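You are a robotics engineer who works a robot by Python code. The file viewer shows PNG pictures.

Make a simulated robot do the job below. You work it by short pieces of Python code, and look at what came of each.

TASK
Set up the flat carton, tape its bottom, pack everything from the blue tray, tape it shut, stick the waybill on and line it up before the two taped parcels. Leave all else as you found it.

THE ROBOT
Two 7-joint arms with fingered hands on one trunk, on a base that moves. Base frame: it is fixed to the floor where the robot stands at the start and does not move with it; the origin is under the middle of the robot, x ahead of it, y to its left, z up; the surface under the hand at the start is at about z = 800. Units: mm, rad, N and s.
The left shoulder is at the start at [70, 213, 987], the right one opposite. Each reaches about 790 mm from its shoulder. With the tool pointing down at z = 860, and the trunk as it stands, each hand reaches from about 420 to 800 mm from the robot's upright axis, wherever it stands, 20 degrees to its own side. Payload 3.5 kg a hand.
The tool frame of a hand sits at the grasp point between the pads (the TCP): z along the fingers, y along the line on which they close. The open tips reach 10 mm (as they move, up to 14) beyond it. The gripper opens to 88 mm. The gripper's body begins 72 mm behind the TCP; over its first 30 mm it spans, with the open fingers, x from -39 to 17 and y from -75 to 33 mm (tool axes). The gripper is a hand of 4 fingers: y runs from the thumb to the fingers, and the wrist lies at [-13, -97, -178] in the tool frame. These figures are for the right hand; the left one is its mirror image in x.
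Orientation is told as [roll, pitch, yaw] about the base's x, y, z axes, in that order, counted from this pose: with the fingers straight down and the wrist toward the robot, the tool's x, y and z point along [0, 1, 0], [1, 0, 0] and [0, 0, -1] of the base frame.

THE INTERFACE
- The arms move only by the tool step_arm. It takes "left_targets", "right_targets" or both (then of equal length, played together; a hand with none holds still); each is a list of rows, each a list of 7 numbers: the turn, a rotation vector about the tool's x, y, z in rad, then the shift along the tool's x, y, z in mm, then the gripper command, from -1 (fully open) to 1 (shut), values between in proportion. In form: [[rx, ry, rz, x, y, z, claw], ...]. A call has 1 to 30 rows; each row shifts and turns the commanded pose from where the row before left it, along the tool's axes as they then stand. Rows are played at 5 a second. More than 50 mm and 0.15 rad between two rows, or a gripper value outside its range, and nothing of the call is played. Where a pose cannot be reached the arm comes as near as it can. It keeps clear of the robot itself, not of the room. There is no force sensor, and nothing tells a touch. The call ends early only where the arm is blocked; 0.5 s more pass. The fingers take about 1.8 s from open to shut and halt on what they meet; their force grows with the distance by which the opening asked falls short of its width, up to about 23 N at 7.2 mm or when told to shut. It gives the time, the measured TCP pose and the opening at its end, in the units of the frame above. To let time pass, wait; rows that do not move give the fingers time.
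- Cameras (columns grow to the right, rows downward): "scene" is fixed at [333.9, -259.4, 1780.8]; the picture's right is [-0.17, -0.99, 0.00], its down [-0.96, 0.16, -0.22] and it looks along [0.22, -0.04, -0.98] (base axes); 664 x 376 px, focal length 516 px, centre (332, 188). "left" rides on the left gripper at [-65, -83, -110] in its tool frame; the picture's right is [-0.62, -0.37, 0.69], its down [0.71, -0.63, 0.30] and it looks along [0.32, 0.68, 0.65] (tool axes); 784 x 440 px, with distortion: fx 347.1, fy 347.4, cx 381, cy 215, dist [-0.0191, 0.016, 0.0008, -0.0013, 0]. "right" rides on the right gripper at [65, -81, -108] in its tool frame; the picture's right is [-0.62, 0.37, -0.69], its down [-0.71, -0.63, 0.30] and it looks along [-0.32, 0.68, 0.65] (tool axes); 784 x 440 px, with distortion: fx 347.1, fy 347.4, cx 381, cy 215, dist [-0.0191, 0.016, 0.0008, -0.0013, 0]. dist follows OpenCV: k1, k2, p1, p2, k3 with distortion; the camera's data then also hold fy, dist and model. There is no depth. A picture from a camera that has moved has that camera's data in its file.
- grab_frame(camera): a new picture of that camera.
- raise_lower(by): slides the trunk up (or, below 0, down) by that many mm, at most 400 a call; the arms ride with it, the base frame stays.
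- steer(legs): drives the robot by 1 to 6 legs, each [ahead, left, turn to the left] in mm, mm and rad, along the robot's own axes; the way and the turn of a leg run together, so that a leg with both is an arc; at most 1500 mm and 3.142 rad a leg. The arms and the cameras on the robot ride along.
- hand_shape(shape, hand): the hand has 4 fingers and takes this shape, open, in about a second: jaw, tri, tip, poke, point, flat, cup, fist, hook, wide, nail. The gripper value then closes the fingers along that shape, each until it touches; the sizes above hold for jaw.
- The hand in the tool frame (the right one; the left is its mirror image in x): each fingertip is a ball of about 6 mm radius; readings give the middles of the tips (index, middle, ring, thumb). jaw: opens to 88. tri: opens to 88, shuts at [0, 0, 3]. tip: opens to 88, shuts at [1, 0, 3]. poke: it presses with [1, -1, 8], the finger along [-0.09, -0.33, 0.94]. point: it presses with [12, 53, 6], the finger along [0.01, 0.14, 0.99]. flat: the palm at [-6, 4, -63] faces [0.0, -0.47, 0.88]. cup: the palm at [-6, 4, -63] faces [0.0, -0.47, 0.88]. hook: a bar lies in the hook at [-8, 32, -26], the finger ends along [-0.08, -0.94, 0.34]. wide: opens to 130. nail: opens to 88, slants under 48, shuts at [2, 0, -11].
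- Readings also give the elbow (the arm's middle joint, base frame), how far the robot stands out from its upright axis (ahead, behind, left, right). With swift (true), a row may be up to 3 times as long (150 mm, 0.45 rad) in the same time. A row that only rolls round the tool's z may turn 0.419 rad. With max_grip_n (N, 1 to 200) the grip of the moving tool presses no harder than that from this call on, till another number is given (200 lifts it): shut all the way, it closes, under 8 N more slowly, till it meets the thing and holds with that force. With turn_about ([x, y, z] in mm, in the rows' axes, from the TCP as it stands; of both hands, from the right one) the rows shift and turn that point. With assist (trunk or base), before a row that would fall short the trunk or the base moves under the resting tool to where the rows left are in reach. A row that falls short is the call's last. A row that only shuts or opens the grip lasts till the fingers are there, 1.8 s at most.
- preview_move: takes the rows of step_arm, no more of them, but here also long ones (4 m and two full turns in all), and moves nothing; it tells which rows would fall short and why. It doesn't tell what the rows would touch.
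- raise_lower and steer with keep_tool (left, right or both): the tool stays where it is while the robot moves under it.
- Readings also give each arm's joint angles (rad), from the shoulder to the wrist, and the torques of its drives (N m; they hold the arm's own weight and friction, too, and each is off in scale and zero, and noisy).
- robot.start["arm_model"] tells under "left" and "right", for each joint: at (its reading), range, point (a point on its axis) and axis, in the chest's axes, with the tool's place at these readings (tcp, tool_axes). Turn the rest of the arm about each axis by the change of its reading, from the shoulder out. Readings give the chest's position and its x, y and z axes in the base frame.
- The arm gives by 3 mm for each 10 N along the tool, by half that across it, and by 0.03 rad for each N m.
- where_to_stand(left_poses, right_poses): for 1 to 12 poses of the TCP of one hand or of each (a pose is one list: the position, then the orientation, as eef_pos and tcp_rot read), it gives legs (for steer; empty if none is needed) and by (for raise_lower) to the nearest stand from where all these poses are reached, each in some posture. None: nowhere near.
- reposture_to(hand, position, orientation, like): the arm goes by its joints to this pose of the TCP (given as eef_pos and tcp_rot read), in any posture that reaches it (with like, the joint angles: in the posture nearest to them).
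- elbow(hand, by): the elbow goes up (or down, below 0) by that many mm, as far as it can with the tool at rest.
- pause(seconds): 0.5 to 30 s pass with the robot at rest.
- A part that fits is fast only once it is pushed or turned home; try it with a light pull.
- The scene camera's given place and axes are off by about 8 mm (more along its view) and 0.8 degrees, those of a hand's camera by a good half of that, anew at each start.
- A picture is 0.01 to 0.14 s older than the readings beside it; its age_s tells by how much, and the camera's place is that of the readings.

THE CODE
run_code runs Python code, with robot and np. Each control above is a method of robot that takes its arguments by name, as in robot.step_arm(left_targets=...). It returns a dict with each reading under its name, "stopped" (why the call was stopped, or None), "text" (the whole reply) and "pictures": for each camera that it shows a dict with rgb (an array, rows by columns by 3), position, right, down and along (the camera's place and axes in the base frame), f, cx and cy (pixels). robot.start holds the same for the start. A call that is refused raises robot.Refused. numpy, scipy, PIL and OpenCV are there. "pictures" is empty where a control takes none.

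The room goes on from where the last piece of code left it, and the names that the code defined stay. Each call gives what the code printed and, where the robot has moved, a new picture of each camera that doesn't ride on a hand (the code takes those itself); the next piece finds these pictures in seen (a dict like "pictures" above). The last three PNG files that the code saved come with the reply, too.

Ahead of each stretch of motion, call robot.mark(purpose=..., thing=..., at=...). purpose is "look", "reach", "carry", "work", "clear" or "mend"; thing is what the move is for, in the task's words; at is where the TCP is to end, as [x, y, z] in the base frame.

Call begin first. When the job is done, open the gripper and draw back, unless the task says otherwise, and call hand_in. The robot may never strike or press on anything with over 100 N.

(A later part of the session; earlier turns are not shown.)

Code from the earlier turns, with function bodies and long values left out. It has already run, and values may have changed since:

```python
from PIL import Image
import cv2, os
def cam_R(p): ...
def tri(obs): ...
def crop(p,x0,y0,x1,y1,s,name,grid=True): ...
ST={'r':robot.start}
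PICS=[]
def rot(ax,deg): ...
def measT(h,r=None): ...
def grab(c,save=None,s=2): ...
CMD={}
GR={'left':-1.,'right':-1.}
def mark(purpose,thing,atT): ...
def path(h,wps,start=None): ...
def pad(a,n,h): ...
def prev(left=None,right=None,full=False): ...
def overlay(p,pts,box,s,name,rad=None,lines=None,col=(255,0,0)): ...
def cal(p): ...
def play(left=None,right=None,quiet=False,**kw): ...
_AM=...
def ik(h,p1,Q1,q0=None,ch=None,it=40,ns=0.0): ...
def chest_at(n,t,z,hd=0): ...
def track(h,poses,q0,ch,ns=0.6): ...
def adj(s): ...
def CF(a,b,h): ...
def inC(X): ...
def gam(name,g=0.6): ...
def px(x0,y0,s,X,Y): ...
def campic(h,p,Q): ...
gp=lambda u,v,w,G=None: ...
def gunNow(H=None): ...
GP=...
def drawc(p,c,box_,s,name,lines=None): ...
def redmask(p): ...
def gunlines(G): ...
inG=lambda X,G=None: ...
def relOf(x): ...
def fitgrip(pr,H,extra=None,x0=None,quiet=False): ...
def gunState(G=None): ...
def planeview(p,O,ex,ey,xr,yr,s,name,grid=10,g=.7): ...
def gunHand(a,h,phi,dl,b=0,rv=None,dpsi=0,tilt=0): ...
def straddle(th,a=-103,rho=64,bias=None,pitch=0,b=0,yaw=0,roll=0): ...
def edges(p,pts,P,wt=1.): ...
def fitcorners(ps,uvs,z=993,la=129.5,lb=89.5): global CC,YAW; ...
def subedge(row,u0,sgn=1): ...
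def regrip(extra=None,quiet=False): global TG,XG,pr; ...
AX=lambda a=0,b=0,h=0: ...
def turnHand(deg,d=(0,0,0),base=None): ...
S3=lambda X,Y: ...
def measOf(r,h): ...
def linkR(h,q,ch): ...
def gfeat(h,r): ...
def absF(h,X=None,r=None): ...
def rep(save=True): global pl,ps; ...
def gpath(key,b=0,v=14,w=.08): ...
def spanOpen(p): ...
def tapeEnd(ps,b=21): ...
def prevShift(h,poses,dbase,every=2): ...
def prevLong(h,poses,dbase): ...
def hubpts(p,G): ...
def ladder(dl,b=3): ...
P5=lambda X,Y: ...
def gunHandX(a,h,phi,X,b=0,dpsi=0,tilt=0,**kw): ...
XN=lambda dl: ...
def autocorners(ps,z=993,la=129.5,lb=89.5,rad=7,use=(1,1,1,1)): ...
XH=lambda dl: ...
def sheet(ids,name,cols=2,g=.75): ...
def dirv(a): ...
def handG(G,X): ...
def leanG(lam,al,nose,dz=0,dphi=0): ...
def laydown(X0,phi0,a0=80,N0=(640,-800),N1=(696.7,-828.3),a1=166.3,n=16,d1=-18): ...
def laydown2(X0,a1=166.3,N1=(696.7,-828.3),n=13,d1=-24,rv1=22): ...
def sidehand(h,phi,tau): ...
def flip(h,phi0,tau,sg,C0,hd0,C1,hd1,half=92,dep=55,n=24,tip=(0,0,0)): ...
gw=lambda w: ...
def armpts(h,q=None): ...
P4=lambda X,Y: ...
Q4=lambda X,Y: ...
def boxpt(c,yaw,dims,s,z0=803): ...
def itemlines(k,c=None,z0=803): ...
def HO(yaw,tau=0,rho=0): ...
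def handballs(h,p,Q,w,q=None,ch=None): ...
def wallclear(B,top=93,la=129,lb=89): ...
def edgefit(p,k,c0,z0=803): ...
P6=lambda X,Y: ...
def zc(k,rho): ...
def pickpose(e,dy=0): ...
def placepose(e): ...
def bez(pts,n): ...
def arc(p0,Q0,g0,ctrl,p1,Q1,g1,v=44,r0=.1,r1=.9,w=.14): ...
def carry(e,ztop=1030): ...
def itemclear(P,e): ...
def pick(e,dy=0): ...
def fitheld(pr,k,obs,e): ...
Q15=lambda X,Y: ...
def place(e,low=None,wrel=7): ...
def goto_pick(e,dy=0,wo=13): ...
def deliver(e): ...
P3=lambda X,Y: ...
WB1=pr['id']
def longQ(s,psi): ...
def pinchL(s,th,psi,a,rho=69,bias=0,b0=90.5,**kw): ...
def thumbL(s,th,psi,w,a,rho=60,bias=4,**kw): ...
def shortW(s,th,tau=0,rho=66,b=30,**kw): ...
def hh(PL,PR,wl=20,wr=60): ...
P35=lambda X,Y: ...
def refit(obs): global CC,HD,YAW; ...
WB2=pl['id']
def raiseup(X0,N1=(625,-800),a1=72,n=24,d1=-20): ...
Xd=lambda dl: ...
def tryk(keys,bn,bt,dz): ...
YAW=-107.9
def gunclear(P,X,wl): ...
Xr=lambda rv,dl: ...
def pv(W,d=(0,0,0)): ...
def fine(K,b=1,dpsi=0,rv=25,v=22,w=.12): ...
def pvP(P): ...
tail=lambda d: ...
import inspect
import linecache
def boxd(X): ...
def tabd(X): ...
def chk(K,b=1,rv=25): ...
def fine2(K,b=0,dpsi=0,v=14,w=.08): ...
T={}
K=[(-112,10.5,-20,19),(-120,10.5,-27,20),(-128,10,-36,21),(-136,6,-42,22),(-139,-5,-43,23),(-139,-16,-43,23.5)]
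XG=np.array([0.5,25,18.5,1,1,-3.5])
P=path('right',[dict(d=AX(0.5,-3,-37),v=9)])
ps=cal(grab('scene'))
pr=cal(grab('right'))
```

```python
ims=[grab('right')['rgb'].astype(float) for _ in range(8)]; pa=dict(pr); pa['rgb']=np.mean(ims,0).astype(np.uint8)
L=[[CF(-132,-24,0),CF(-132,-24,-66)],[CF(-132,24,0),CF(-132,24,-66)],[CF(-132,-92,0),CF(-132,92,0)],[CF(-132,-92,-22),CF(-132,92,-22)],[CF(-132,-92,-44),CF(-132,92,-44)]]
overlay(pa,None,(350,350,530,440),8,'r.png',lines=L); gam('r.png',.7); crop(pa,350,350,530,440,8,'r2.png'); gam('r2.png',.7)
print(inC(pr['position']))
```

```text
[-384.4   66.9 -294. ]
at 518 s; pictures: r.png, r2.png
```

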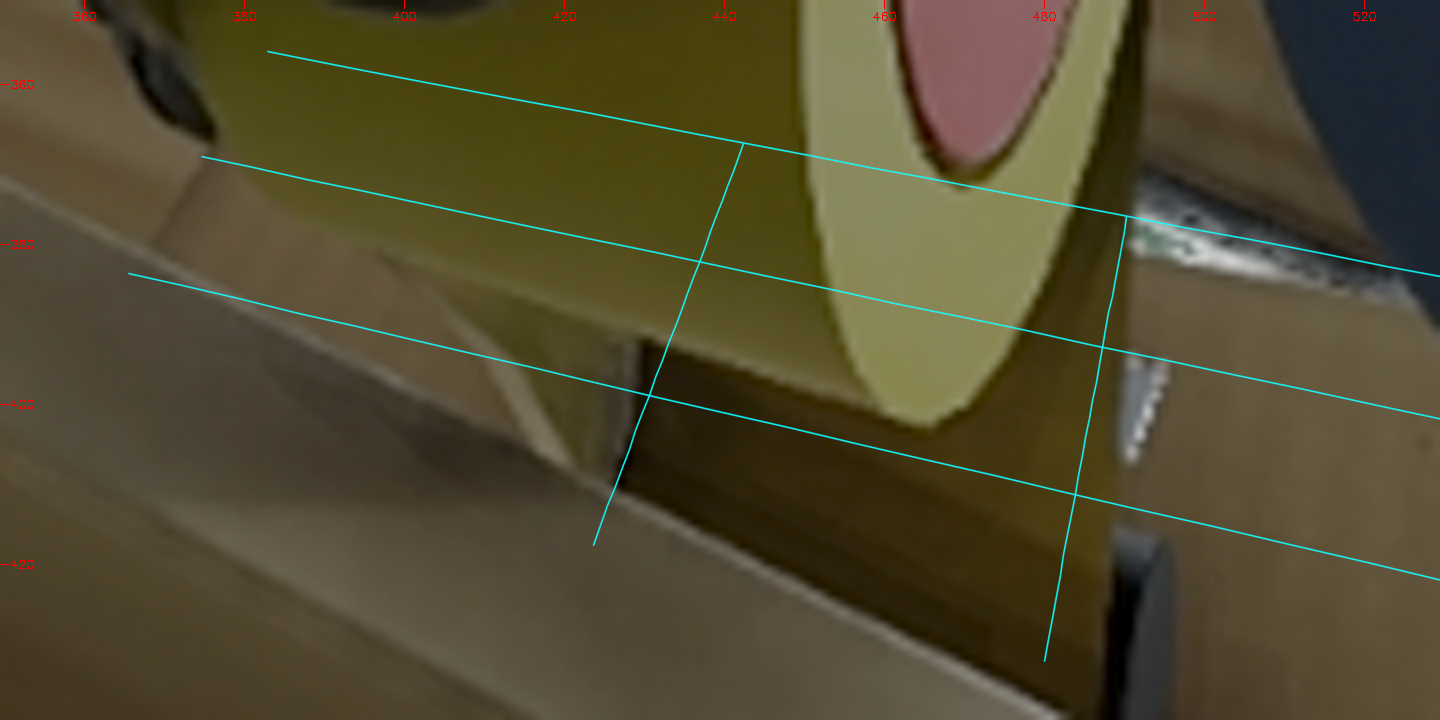

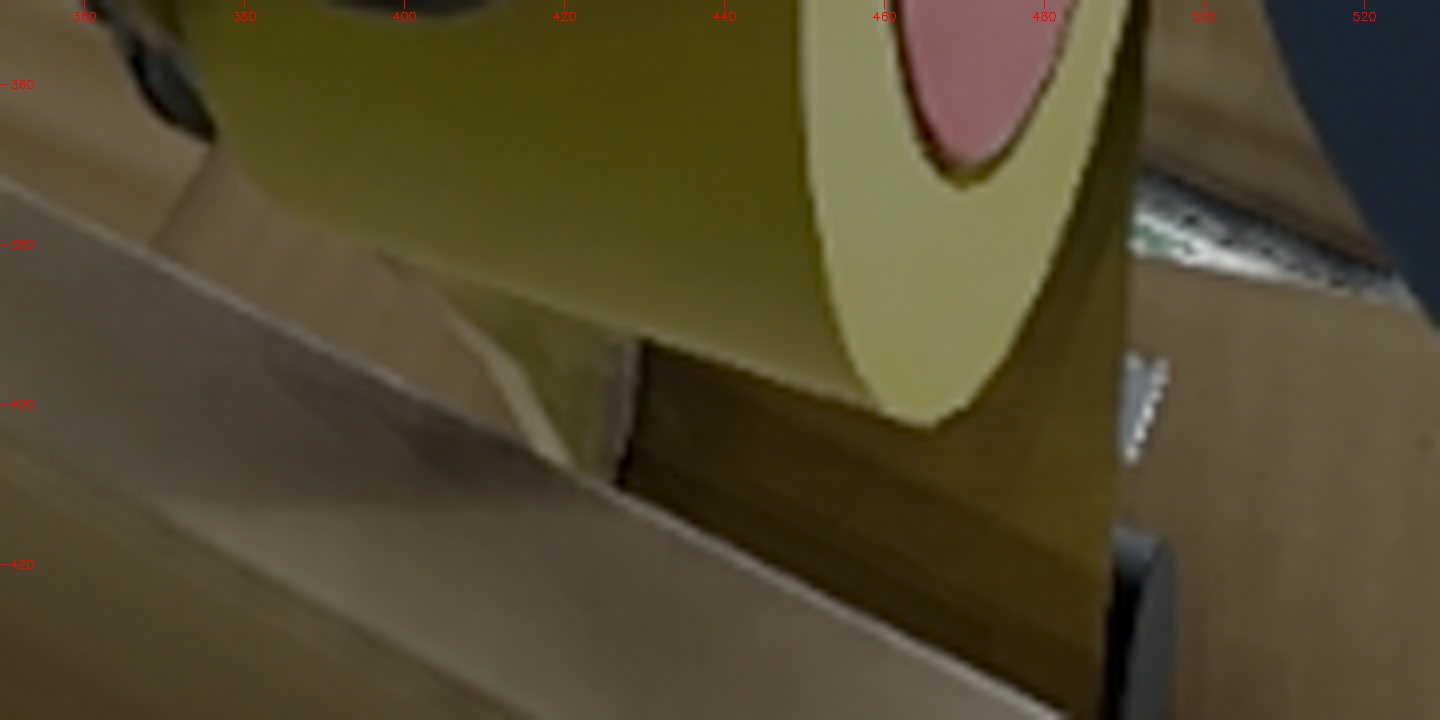

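```python
XG=np.array([1.3,26.1,18.2,4.3,-1.5,-2.7])  # as commanded on the way down
P1=path('right',[dict(d=AX(3,0,2),n=1),dict(d=AX(0,1,35),v=12)])
def fine3(K,start,b=0,dpsi=0,v=14,w=.08):
    out=[]
    for a,h,ph,dl in K:
        X=XG.copy(); X[2]=dl; out.append(gunHandX(a,h,ph,X,b=b,dpsi=dpsi,v=v,w=w))
    return path('right',out,start=start)
P2=fine3([(-136,-5,-43,23),(-133,7,-42,22),(-125,11,-36,20),(-116,11,-26,18)],P1[-1],b=-2,v=14,w=.08)
P3=fine3([(-100,11.5,-11,15),(-80,11.5,0,13),(-62,11.5,14,10),(-45,11.5,30,6),(-15,11.5,48,1),(30,12,64,-4),(50,16,76,-7),(50,60,78,-7)],P2[-1],b=2,v=30,w=.12)
print(len(P1),len(P2),len(P3),pvP(P1+P2),pvP(P1+P2+P3))
print([inC(x[0]) for x in (P1+P2)[::2]])
```

```text
4 8 21 every row is in reach every row is in reach
[array([-310.6,   -9.6, -161.2]), array([-310.6,   -9. , -137.8]), array([-311.2,   -8.7, -115.3]), array([-310.1,   -8.7, -100.4]), array([-312.3,   -8.7,  -77.5]), array([-314.7,   -8.8,  -55.2])]
at 518 s; pictures: scene
```

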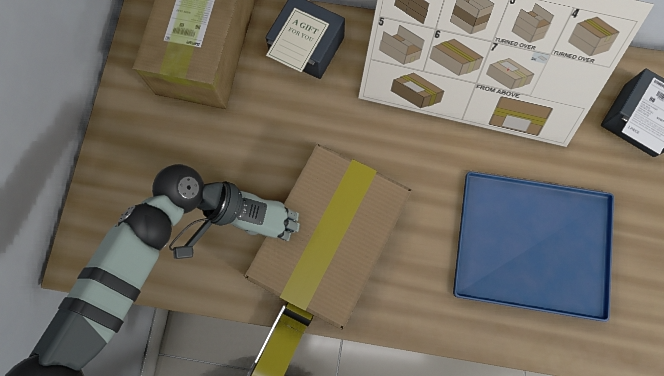

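```python
P2=fine3([(-134,-5,-43,23),(-129,7,-42,22),(-120,11,-35,20),(-110,11,-24,18)],P1[-1],b=-2,v=14,w=.08)
P=P1+P2; print(pvP(P))
mark('work','press the tape up the near wall and over the edge',P[-1][0]); play(right=P)
XG=np.array([1,25.5,18,1,0,-3.]); TG=relOf(XG)
print(inC(gunNow()[0]),gunState()[1:]); print('F',absF('right',gp(-140,35,0,gunNow()))@rot('z',YAW+90))
pl=cal(grab('left','l.png')); ps=cal(grab('scene')); pr=cal(grab('right'))
overlay(ps,None,(220,240,400,376),6,'s.png',lines=gunlines(gunNow())+[[CF(-132,0,0),CF(132,0,0)]]); overlay(pr,None,(250,250,600,440),4,'r.png',lines=L); gam('r.png',.7)
```

```text
every row is in reach
left [516.7 -20.3 915. ] rpy [  0.6 -12.1 -93.1] w 5.5 jaw elb [ 262.2  180.  1151.4]  err [ 1.6  2.3 16.5] [-0.2 -0.6 -0. ]
right [237.   -0.6 863.5] rpy [-128.9  -81.6  175.4] w 13.9 jaw elb [  92.  -387.   824.8]  err [-0.4 -2.3 -3.1] [-0.4 -0.4  0. ]
t 521.5 base [-88.341, -121.533, -0.005] chest z 1093.0 stopped None
[-113.1    0.5   10.8] (np.float64(-18.535227782087723), np.float64(-24.44477159996253), np.float64(0.33512424122521367))
F [0.5 0.8 2.9]
at 522 s; pictures: scene, l.png, s.png, r.png
```

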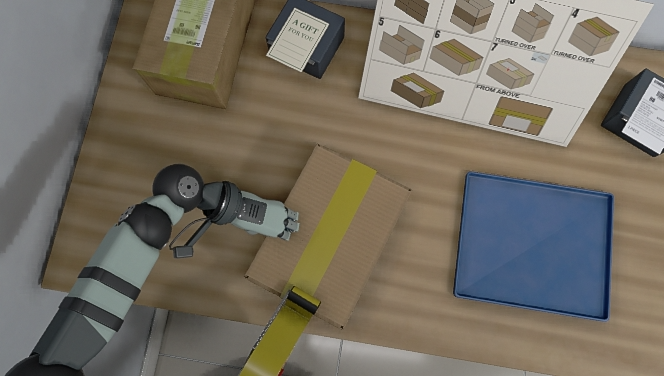

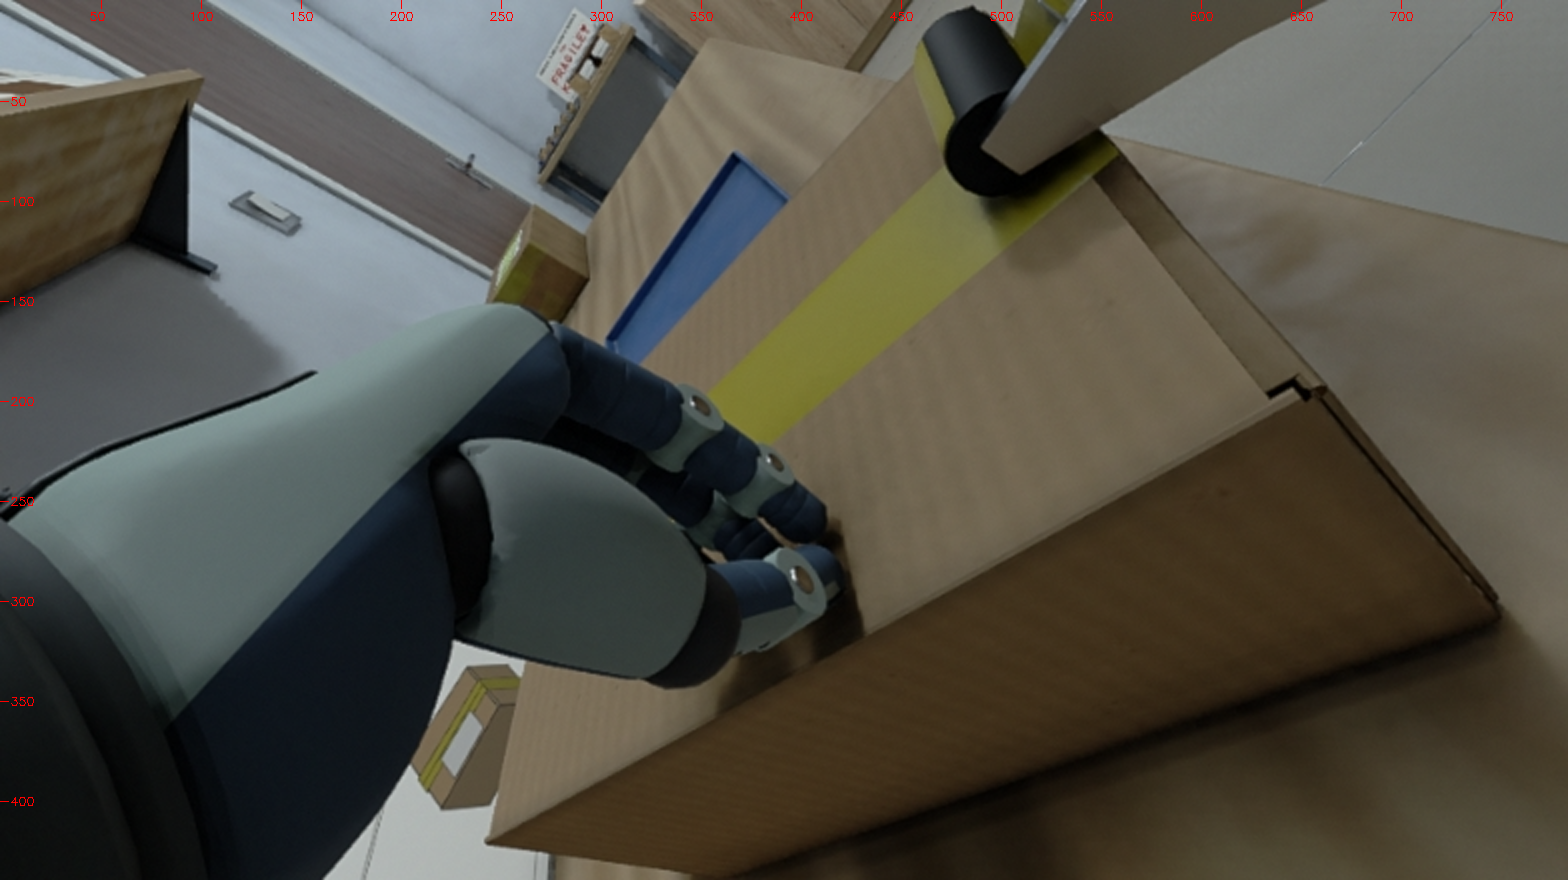

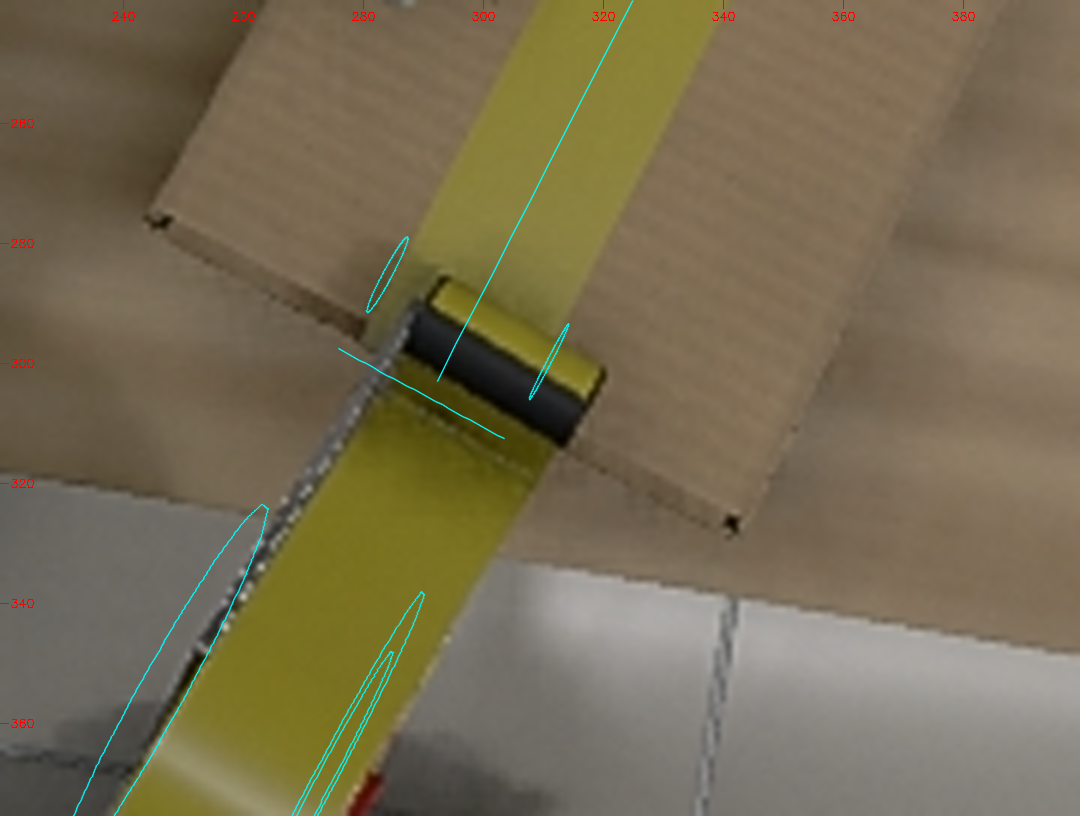

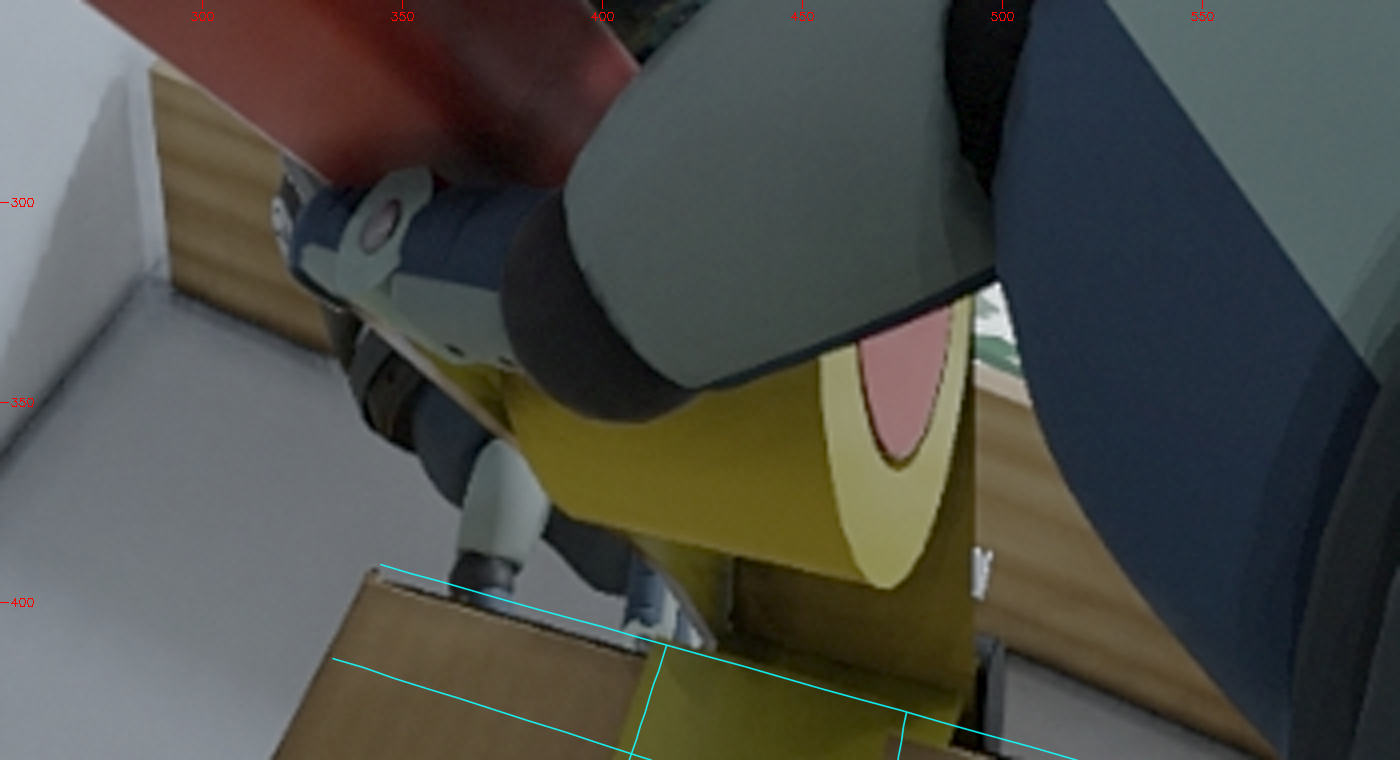

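```python
XG=np.array([1,25.5,18,1,0,-3.])
P3=fine3([(-95,11.5,-11,15),(-76,11.5,0,13),(-58,11.5,14,10),(-40,11.5,30,6),(-12,11.5,48,1),(30,12,64,-4),(50,16,76,-7),(50,50,78,-7)],(*CMD['right'],1),b=-2,dpsi=3,v=30,w=.12)
pL,QL=CMD['left']
PL=path('left',[dict(d=(0,0,22),v=11),dict(p=CF(-120,-150,85),v=22)])
print(len(P3),len(PL),pvP(P3)); r=prev(PL,P3); print(hh(PL,P3,5,14))
pc=campic('left',PL[-1][0],PL[-1][1]) if False else None
A=pad(PL,len(P3),'left')
t=relOf(XG)
print([round(min(np.linalg.norm((p+Q@t[0])+GP@(Q@t[1]).T-c,axis=1).min()-r for c,r in handballs('left',l[0],l[1],5))) for (p,Q,_),l in zip(P3,A)])
```

```text
21 8 every row is in reach
every row is in reach
left fingertips at the last pose, as now bent (base frame): [[456.0, -85.0, 985.0], [469.0, -90.0, 986.0], [482.0, -96.0, 989.0], [465.0, -73.0, 985.0]]
right fingertips at the last pose, as now bent (base frame): [[515.0, -290.0, 1163.0], [519.0, -298.0, 1153.0], [521.0, -312.0, 1143.0], [491.0, -279.0, 1149.0]]
117.83613047366708
[52, 47, 42, 52, 57, 64, 82, 101, 99, 95, 97, 100, 106, 112, 120, 130, 141, 153, 167, 174, 181]
at 522 s; pictures: scene
```

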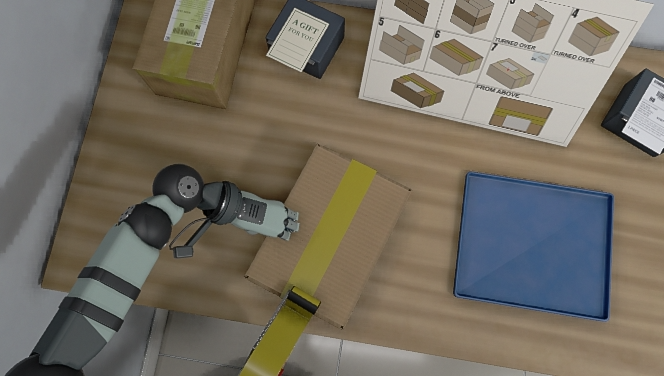

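```python
PL2=[(pL,QL,GR['left'])]*12+PL
mark('clear','tape gun and left hand off the taped carton',P3[-1][0]); play(PL2,P3)
XG=np.array([1,22,-7,1,0,-3.]); TG=relOf(XG); rep(); print(ST['r']['right_fingertips'])
overlay(pr,None,(0,0,784,440),1.5,'r.png',lines=gunlines(gunNow())); overlay(pl,None,(0,0,784,440),2,'l.png',lines=L)
```

```text
left [464.8  77.3 986.5] rpy [ -0.2 -12.1 -92.9] w 3.7 jaw elb [ 196.8  253.1 1218.2]  err [ 1.5  0.2 -2. ] [-0.1  0.2 -0. ]
right [ 573.8 -109.1 1155.7] rpy [ 63.4 -19.8 -11.6] w 13.9 jaw elb [ 247.3 -451.9 1091.2]  err [ 1.7 -0.5 -2.8] [-0.3  0.1 -0.2]
t 526.9 base [-88.341, -121.533, -0.005] chest z 1093.6 stopped None
grip [-0.9 27.2 -2.3  2.2  1.5 -2.1] | roller abh [67.6 -4.9 48.1] psi -11.8 phi 74.0 tilt -0.6 hub res 0.3
F hand (a,-b,z) [0.9 0.1 5.2] left [-0.3  0.   1. ]
[[5.6, 12.6, 2.5], [-8.8, 11.3, 3.0], [-21.3, 13.2, -0.4], [0.3, -15.4, 1.9]]
Traceback (most recent call last):
  File "code261", line 4, in <module>
    overlay(pr,None,(0,0,784,440),1.5,'r.png',lines=gunlines(gunNow())); overlay(pl,None,(0,0,784,440),2,'l.png',lines=L)
                                                    ~~~~~~~~^^^^^^^^^^
  File "code113", line 16, in gunlines
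    return [f(x) for x in H+[circ(0,0,11.5,25),circ(0,0,11.5,-25),circ(*ROLL,54,24),circ(*ROLL,54,-24),circ(*ROLL,37,24),[(-13,27,25),(-13,27,-25)],[(*PL1,-25),(*PL2,-25)]]]
            ~^^^
  File "code113", line 13, in <lambda>
    f=lambda P:[gp(*x,G) for x in P]; u0,u1,v0,v1,w0,w1=HB_
                ~~^^^^^^
TypeError: <lambda>() takes from 3 to 4 positional arguments but 22 were given
at 527 s; pictures: scene, l.png
```

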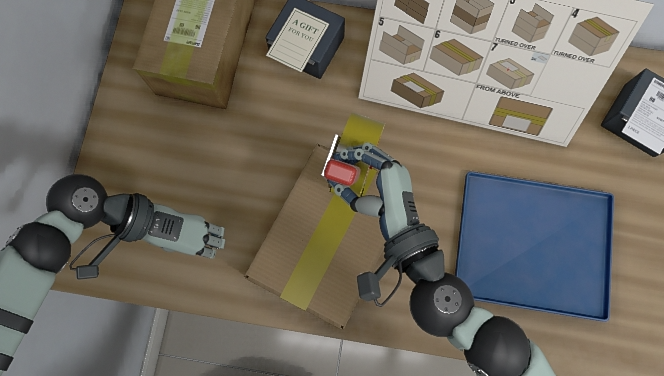

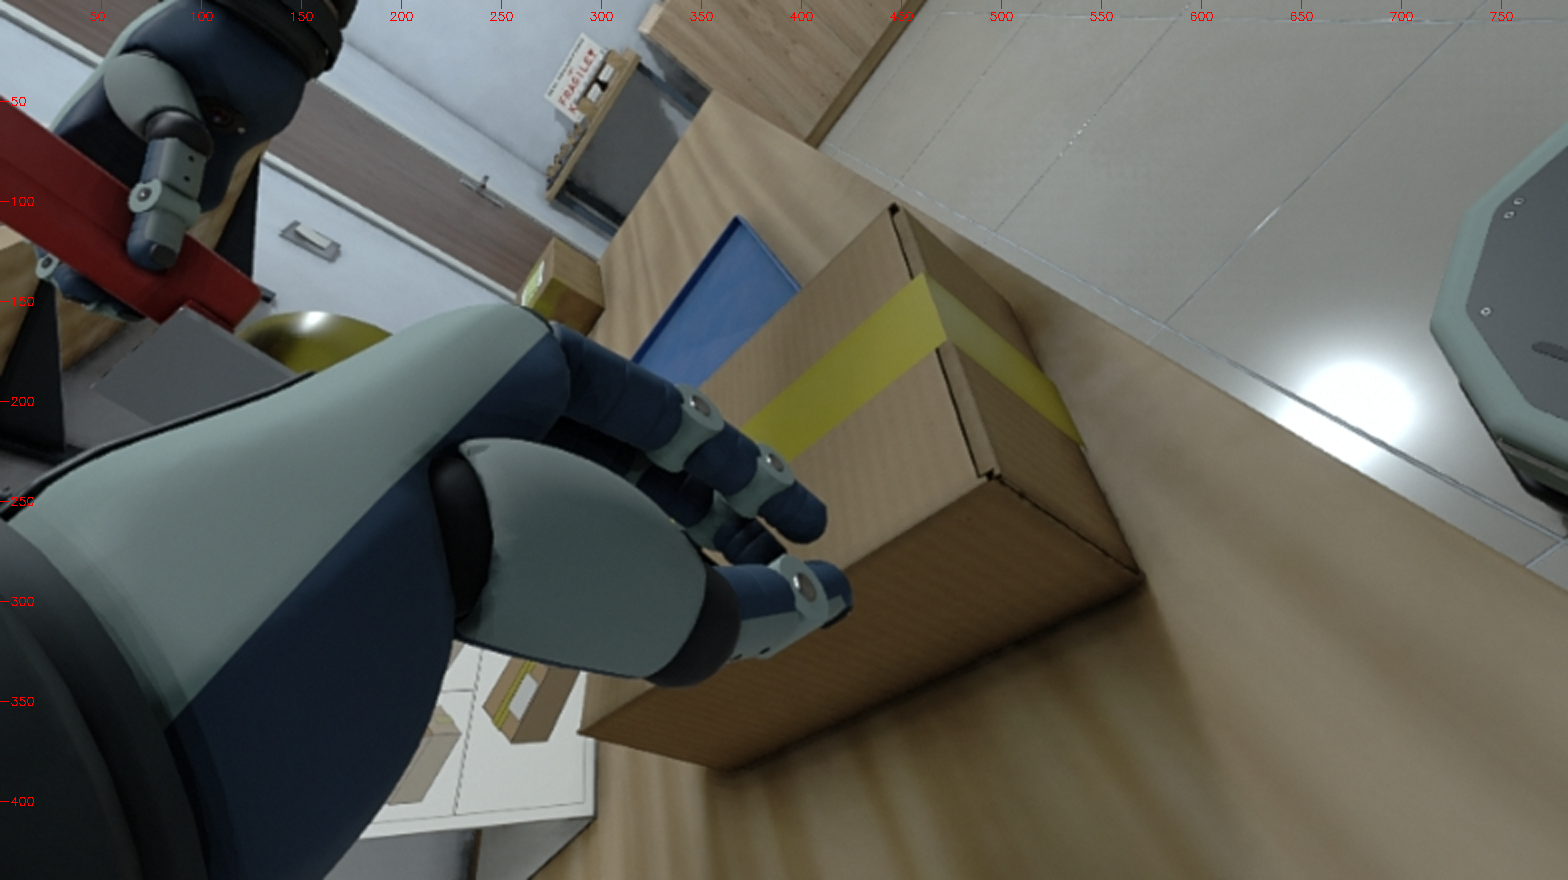

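```python
ks=sorted([k for k in linecache.cache if k.startswith('code')],key=lambda s:int(s[4:]))
PL2=(-179,74)
LD,LG=laydown(XG,gunState()[2],n=24)
q0=np.array(ST['r']['right_joint angles'])
for n_,t_,z_ in [(10,-540,1213),(10,-540,1093),(40,-540,1093),(40,-580,1093),(60,-540,1093),(60,-600,1093),(40,-500,1093),(40,-540,1150)]:
    ch=chest_at(n_+4,t_-4,z_); q,e,_=ik('right',LD[0][0],LD[0][1],q0,ch,ns=.6); o=track('right',LD,q,ch); print(n_,t_,z_,'e0 %.1f emax %.1f margin %.2f'%(e,o[1],o[2]),o[3])
print(LD[0][0],LD[12][0],LD[-1][0])
print(type(WB1)); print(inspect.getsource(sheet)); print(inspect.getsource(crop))
sheet([w['id'] if isinstance(w,dict) else w for w in (WB1,WB2)]+[125,8],'wb.png')
```

```text
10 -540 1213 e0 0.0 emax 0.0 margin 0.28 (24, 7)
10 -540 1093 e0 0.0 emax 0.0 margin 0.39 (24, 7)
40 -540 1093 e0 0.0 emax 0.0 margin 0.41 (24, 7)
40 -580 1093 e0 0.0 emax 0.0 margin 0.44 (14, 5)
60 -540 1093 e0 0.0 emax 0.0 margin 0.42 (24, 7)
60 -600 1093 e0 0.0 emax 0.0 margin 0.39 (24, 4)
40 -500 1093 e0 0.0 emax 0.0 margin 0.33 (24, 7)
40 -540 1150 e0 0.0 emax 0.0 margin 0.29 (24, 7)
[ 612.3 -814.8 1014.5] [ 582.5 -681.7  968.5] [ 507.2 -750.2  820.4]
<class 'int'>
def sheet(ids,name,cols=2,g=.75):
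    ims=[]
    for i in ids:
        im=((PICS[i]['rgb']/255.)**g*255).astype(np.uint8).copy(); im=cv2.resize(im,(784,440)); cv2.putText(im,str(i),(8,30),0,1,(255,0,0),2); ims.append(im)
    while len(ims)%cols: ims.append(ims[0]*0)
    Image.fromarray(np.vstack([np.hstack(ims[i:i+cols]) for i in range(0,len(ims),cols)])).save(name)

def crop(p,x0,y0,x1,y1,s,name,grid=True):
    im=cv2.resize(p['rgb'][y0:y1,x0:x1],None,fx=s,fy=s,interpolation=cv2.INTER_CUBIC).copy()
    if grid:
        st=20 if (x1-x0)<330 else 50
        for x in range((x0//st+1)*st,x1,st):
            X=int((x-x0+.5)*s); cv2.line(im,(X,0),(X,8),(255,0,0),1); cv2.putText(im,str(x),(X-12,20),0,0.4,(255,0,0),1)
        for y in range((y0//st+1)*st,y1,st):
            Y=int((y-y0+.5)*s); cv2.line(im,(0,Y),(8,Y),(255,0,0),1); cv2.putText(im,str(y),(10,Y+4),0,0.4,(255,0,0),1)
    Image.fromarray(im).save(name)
at 527 s; pictures: wb.png
```

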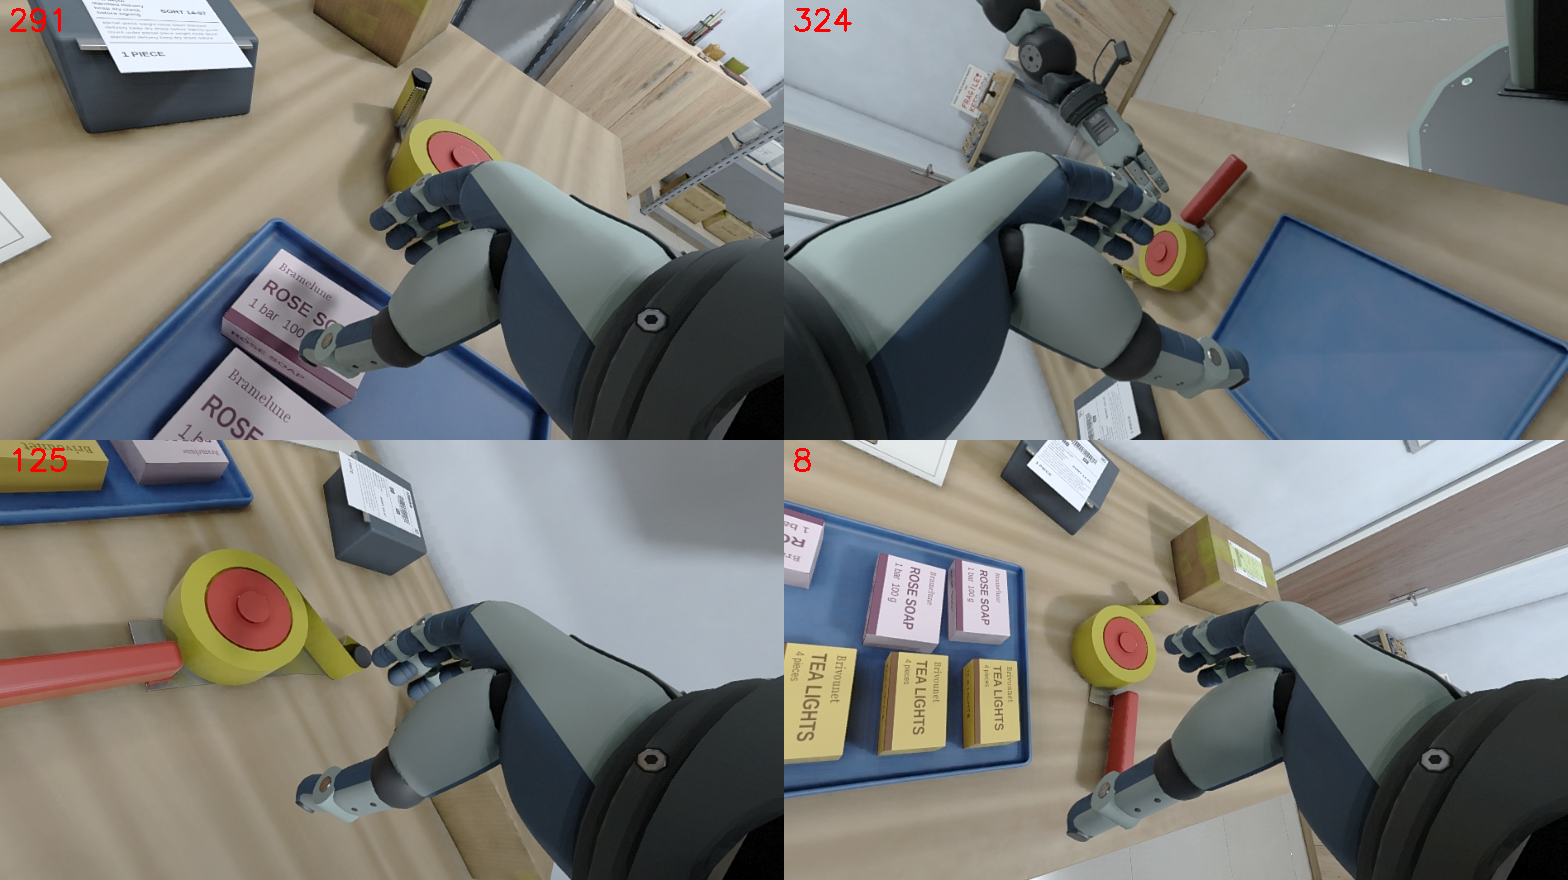

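```python
def pano(ids,name,W=1800,el0=-60,el1=30,R=2200,C0=(300,-400,1000),h0=180,h1=-180):
    H=int(W*(el1-el0)/abs(h0-h1)); az=np.radians(np.linspace(h0,h1,W)); el=np.radians(np.linspace(el1,el0,H)); A,E=np.meshgrid(az,el)
    D=np.stack([np.cos(E)*np.cos(A),np.cos(E)*np.sin(A),np.sin(E)],-1); s=np.where(D[...,2]<-1e-3,np.minimum(R,C0[2]/np.maximum(-D[...,2],1e-3)),R); X=np.array(C0)+D*s[...,None]
    out=np.zeros((H,W,3),np.uint8); best=np.full((H,W),-1e9); who=np.full((H,W),-1)
    mask=np.ones((440,784),np.uint8); cv2.fillPoly(mask,[np.array([(360,170),(480,145),(650,225),(784,230),(784,440),(540,440),(490,340),(330,400),(280,370),(300,260)])],0)
    for i in ids:
        p=cal(PICS[i])
        if p['cam']=='scene': continue
        Xc=(X-p['position'])@cam_R(p); z=Xc[...,2]; u=381+347*Xc[...,0]/np.maximum(z,1); v=215+347*Xc[...,1]/np.maximum(z,1)
        ok=(z>1)&(u>1)&(u<782)&(v>1)&(v<438); m=mask if p['cam']=='right' else mask[:,::-1]
        ui=np.clip(u,0,783).astype(int); vi=np.clip(v,0,439).astype(int); ok&=m[vi,ui]>0
        sc=p['position'][2]-.5*np.abs(p['position'][0]-300)+i*.01
        up=ok&(sc>best); out[up]=p['rgb'][vi[up],ui[up]]; best[up]=sc; who[up]=i
    out=((out/255.)**.8*255).astype(np.uint8).copy()
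    for a in range(-180,181,20):
        x=int((a-h0)/(h1-h0)*W); cv2.putText(out,str(a),(x-12,14),0,.45,(255,0,0),1)
    Image.fromarray(out).save(name); return who
ids=[];last={}
for p in PICS:
    if p['cam']=='scene': continue
    l=last.get(p['cam'])
    if l is None or np.linalg.norm(l['along']-p['along'])>.1 or np.linalg.norm(l['position']-p['position'])>100: ids.append(p['id']); last[p['cam']]=p
print(len(ids)); who=pano(ids,'pano.png')
print([(a,sorted(set(who[100:260,int((180-a)/360*1800)]))) for a in range(-170,180,20)])
```

```text
118
[(-170, [np.int64(-1)]), (-150, [np.int64(-1)]), (-130, [np.int64(-1), np.int64(321)]), (-110, [np.int64(6), np.int64(282), np.int64(329)]), (-90, [np.int64(329)]), (-70, [np.int64(6), np.int64(126), np.int64(329)]), (-50, [np.int64(69), np.int64(89), np.int64(126)]), (-30, [np.int64(89), np.int64(327), np.int64(328)]), (-10, [np.int64(95), np.int64(247)]), (10, [np.int64(95), np.int64(118), np.int64(159), np.int64(220), np.int64(247)]), (30, [np.int64(169), np.int64(182), np.int64(247), np.int64(264), np.int64(327), np.int64(328), np.int64(331), np.int64(380)]), (50, [np.int64(247)]), (70, [np.int64(169), np.int64(247), np.int64(264), np.int64(315), np.int64(380)]), (90, [np.int64(68), np.int64(76), np.int64(79), np.int64(226), np.int64(278)]), (110, [np.int64(-1), np.int64(79), np.int64(278)]), (130, [np.int64(-1), np.int64(278)]), (150, [np.int64(-1)]), (170, [np.int64(-1), np.int64(278)])]
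at 527 s; pictures: pano.png
```

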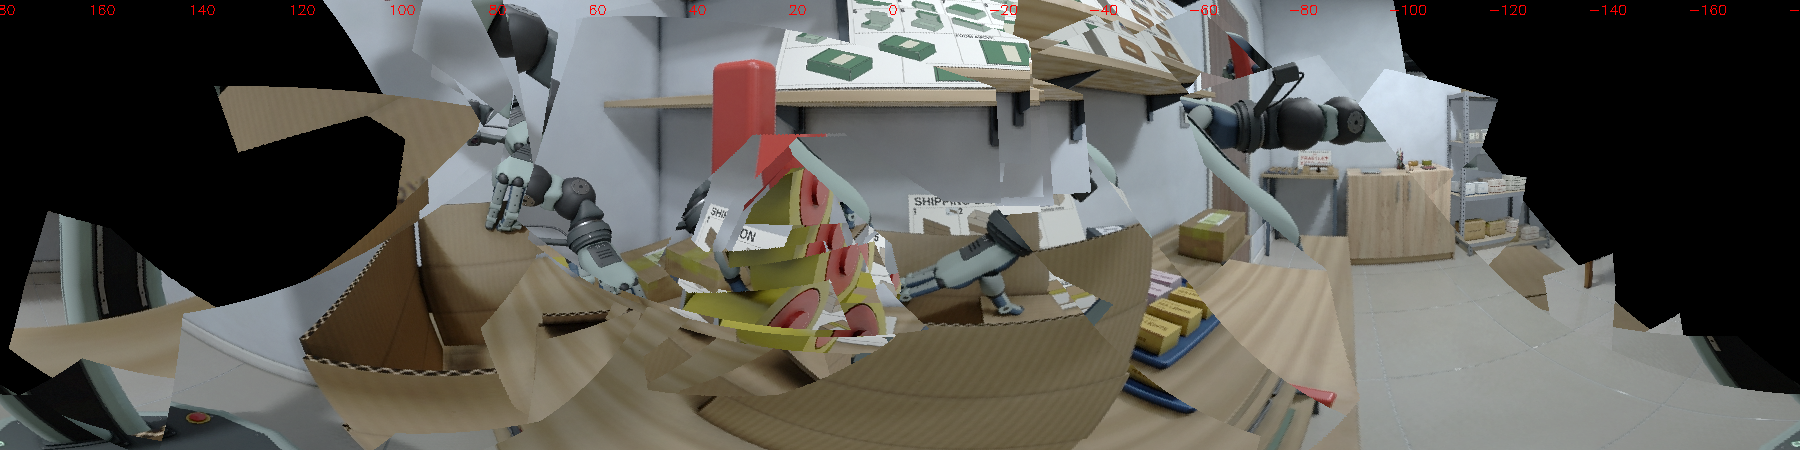

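```python
print(_AM['left']['lo'],_AM['left']['hi'],_AM['right']['lo'],_AM['right']['hi'])
crop(cal(291),20,0,290,150,5,'a.png'); crop(cal(125),300,0,450,150,7,'b.png'); crop(cal(8),200,0,360,110,8,'c.png')
```

```text
[-1.2 -0.4 -2.6  0.  -1.5 -2.  -3. ] [3.  2.6 2.6 2.5 1.5 2.  3. ] [-1.2 -0.4 -2.6  0.  -1.5 -2.  -3. ] [3.  2.6 2.6 2.5 1.5 2.  3. ]
at 527 s; pictures: a.png, b.png, c.png
```

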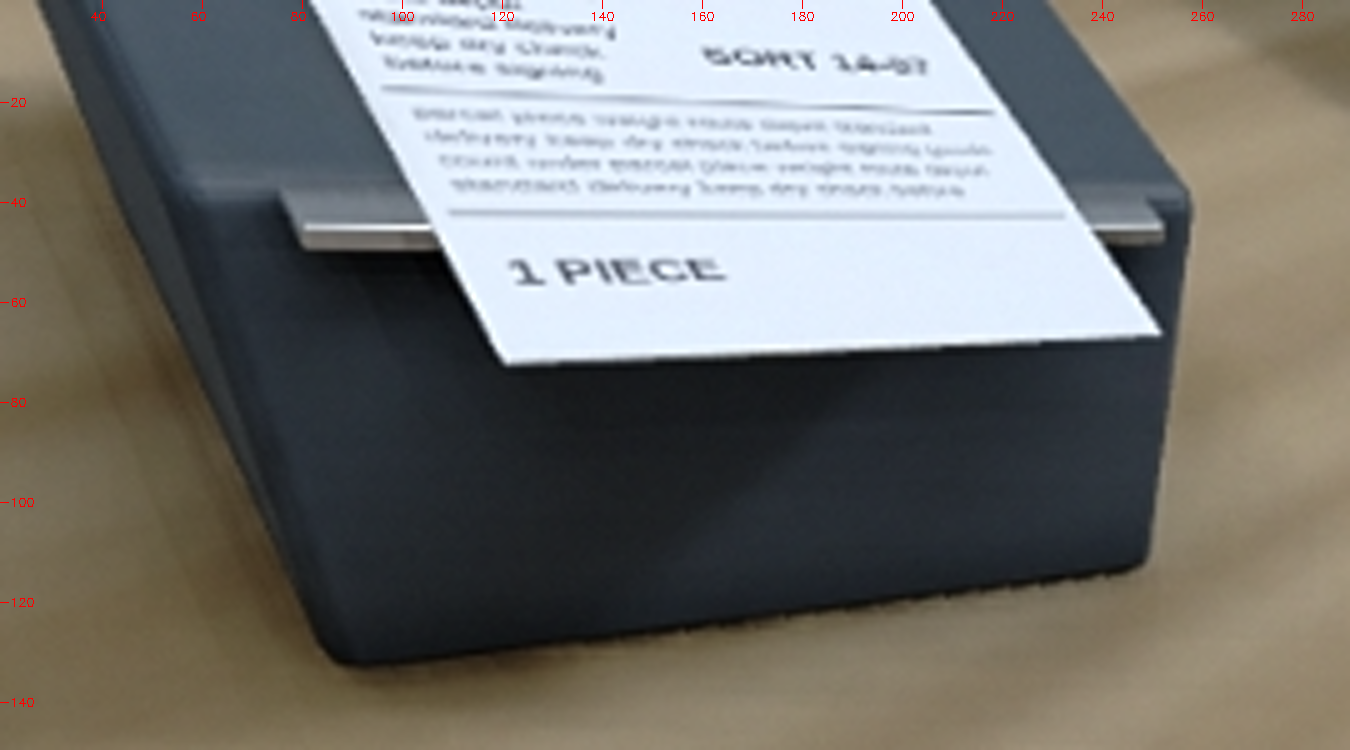

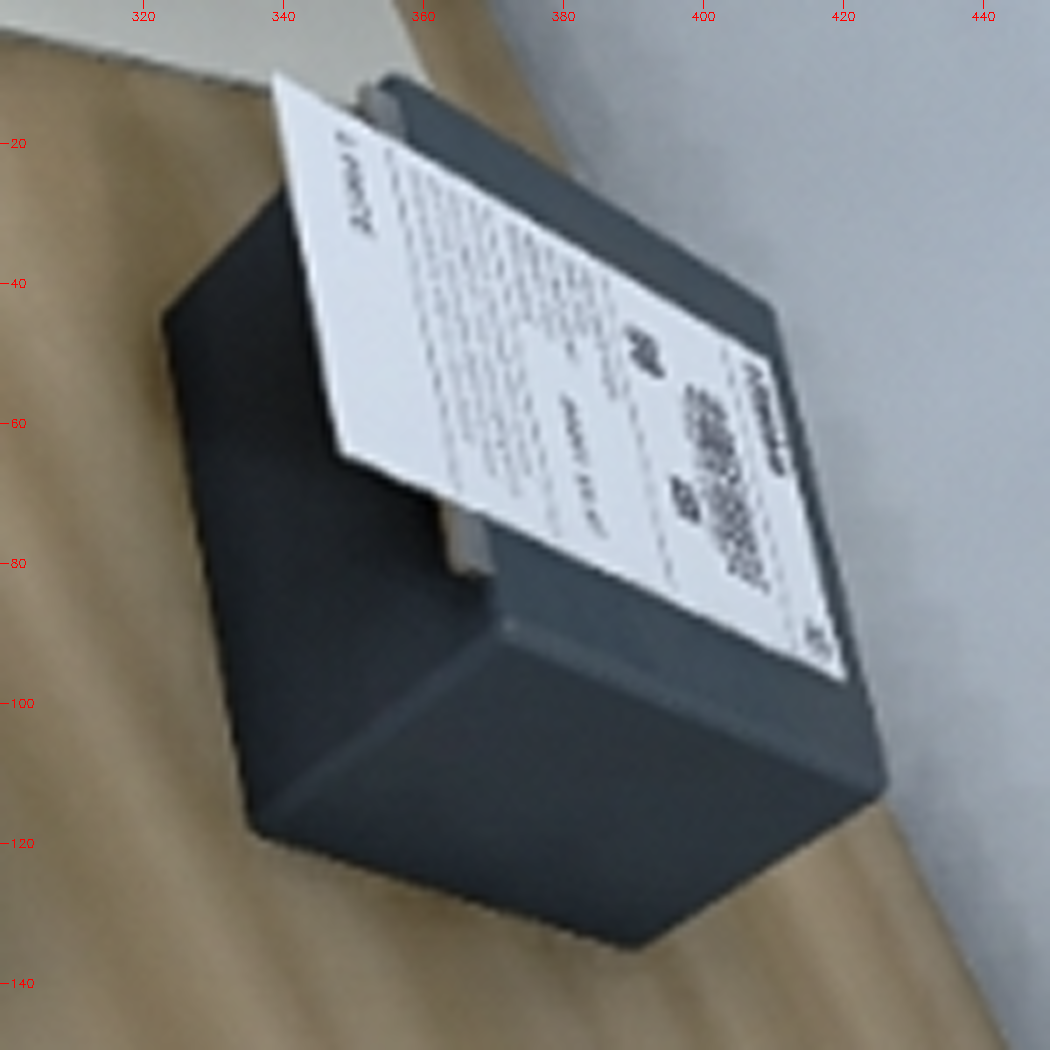

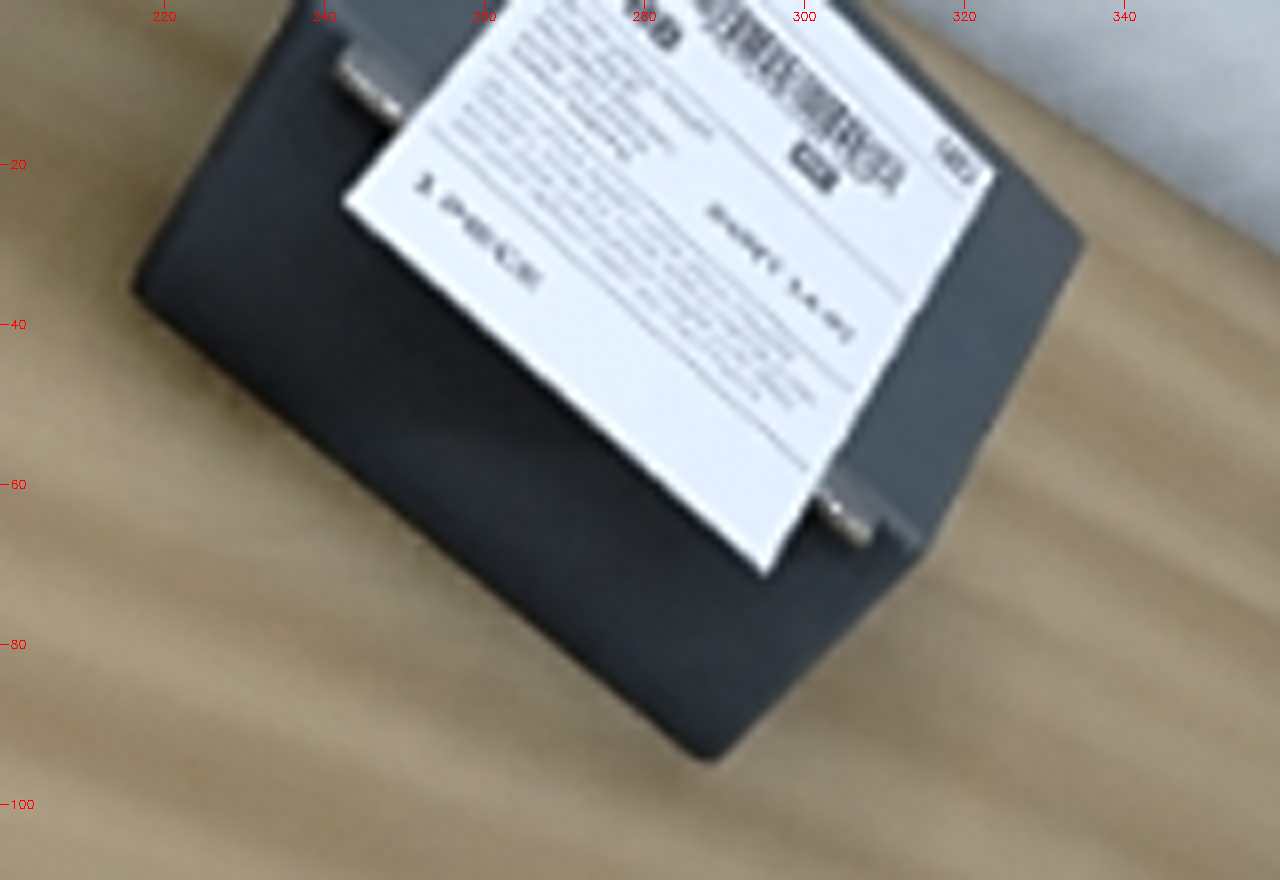

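```python
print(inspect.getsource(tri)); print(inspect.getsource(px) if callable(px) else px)
a=lambda X,Y:px(20,0,5,X,Y); b=lambda X,Y:px(300,0,7,X,Y); c=lambda X,Y:px(200,0,8,X,Y)
ps=cal(grab('scene')); crop(ps,580,50,664,170,9,'s.png')
A_,B_,C_=cal(291),cal(125),cal(8)
for nm,ob in dict(FL=[(A_,a(505,365)),(B_,b(272,71)),(C_,c(342,203))],FR=[(A_,a(1163,334)),(B_,b(340,456)),(C_,c(766,576))],BR=[(B_,b(845,681)),(C_,c(995,177))],barL=[(A_,a(303,225)),(B_,b(362,88)),(C_,c(338,66))],barR=[(A_,a(1163,226)),(B_,b(455,570)),(C_,c(868,538))]).items():
    try: print(nm,tri(*[(p,*q) for p,q in ob]))
    except Exception as e: print(nm,e); print(tri([(p,*q) for p,q in ob]))
```

```text
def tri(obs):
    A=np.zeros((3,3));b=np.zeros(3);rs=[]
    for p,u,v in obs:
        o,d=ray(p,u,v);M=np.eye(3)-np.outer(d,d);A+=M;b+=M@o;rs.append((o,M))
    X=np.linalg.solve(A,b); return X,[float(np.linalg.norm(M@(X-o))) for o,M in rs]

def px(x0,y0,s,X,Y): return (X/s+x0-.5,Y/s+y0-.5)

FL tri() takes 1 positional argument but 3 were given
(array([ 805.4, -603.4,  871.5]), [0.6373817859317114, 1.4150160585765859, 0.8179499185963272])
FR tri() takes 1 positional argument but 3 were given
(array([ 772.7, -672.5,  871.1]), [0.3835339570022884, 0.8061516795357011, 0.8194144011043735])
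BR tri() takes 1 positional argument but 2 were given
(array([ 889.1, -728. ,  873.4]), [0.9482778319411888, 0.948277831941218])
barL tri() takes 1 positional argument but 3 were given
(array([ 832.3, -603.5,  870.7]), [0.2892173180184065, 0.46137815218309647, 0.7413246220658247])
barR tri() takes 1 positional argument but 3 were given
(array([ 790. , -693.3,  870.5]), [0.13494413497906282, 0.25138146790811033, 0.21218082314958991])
at 527 s; pictures: s.png
```

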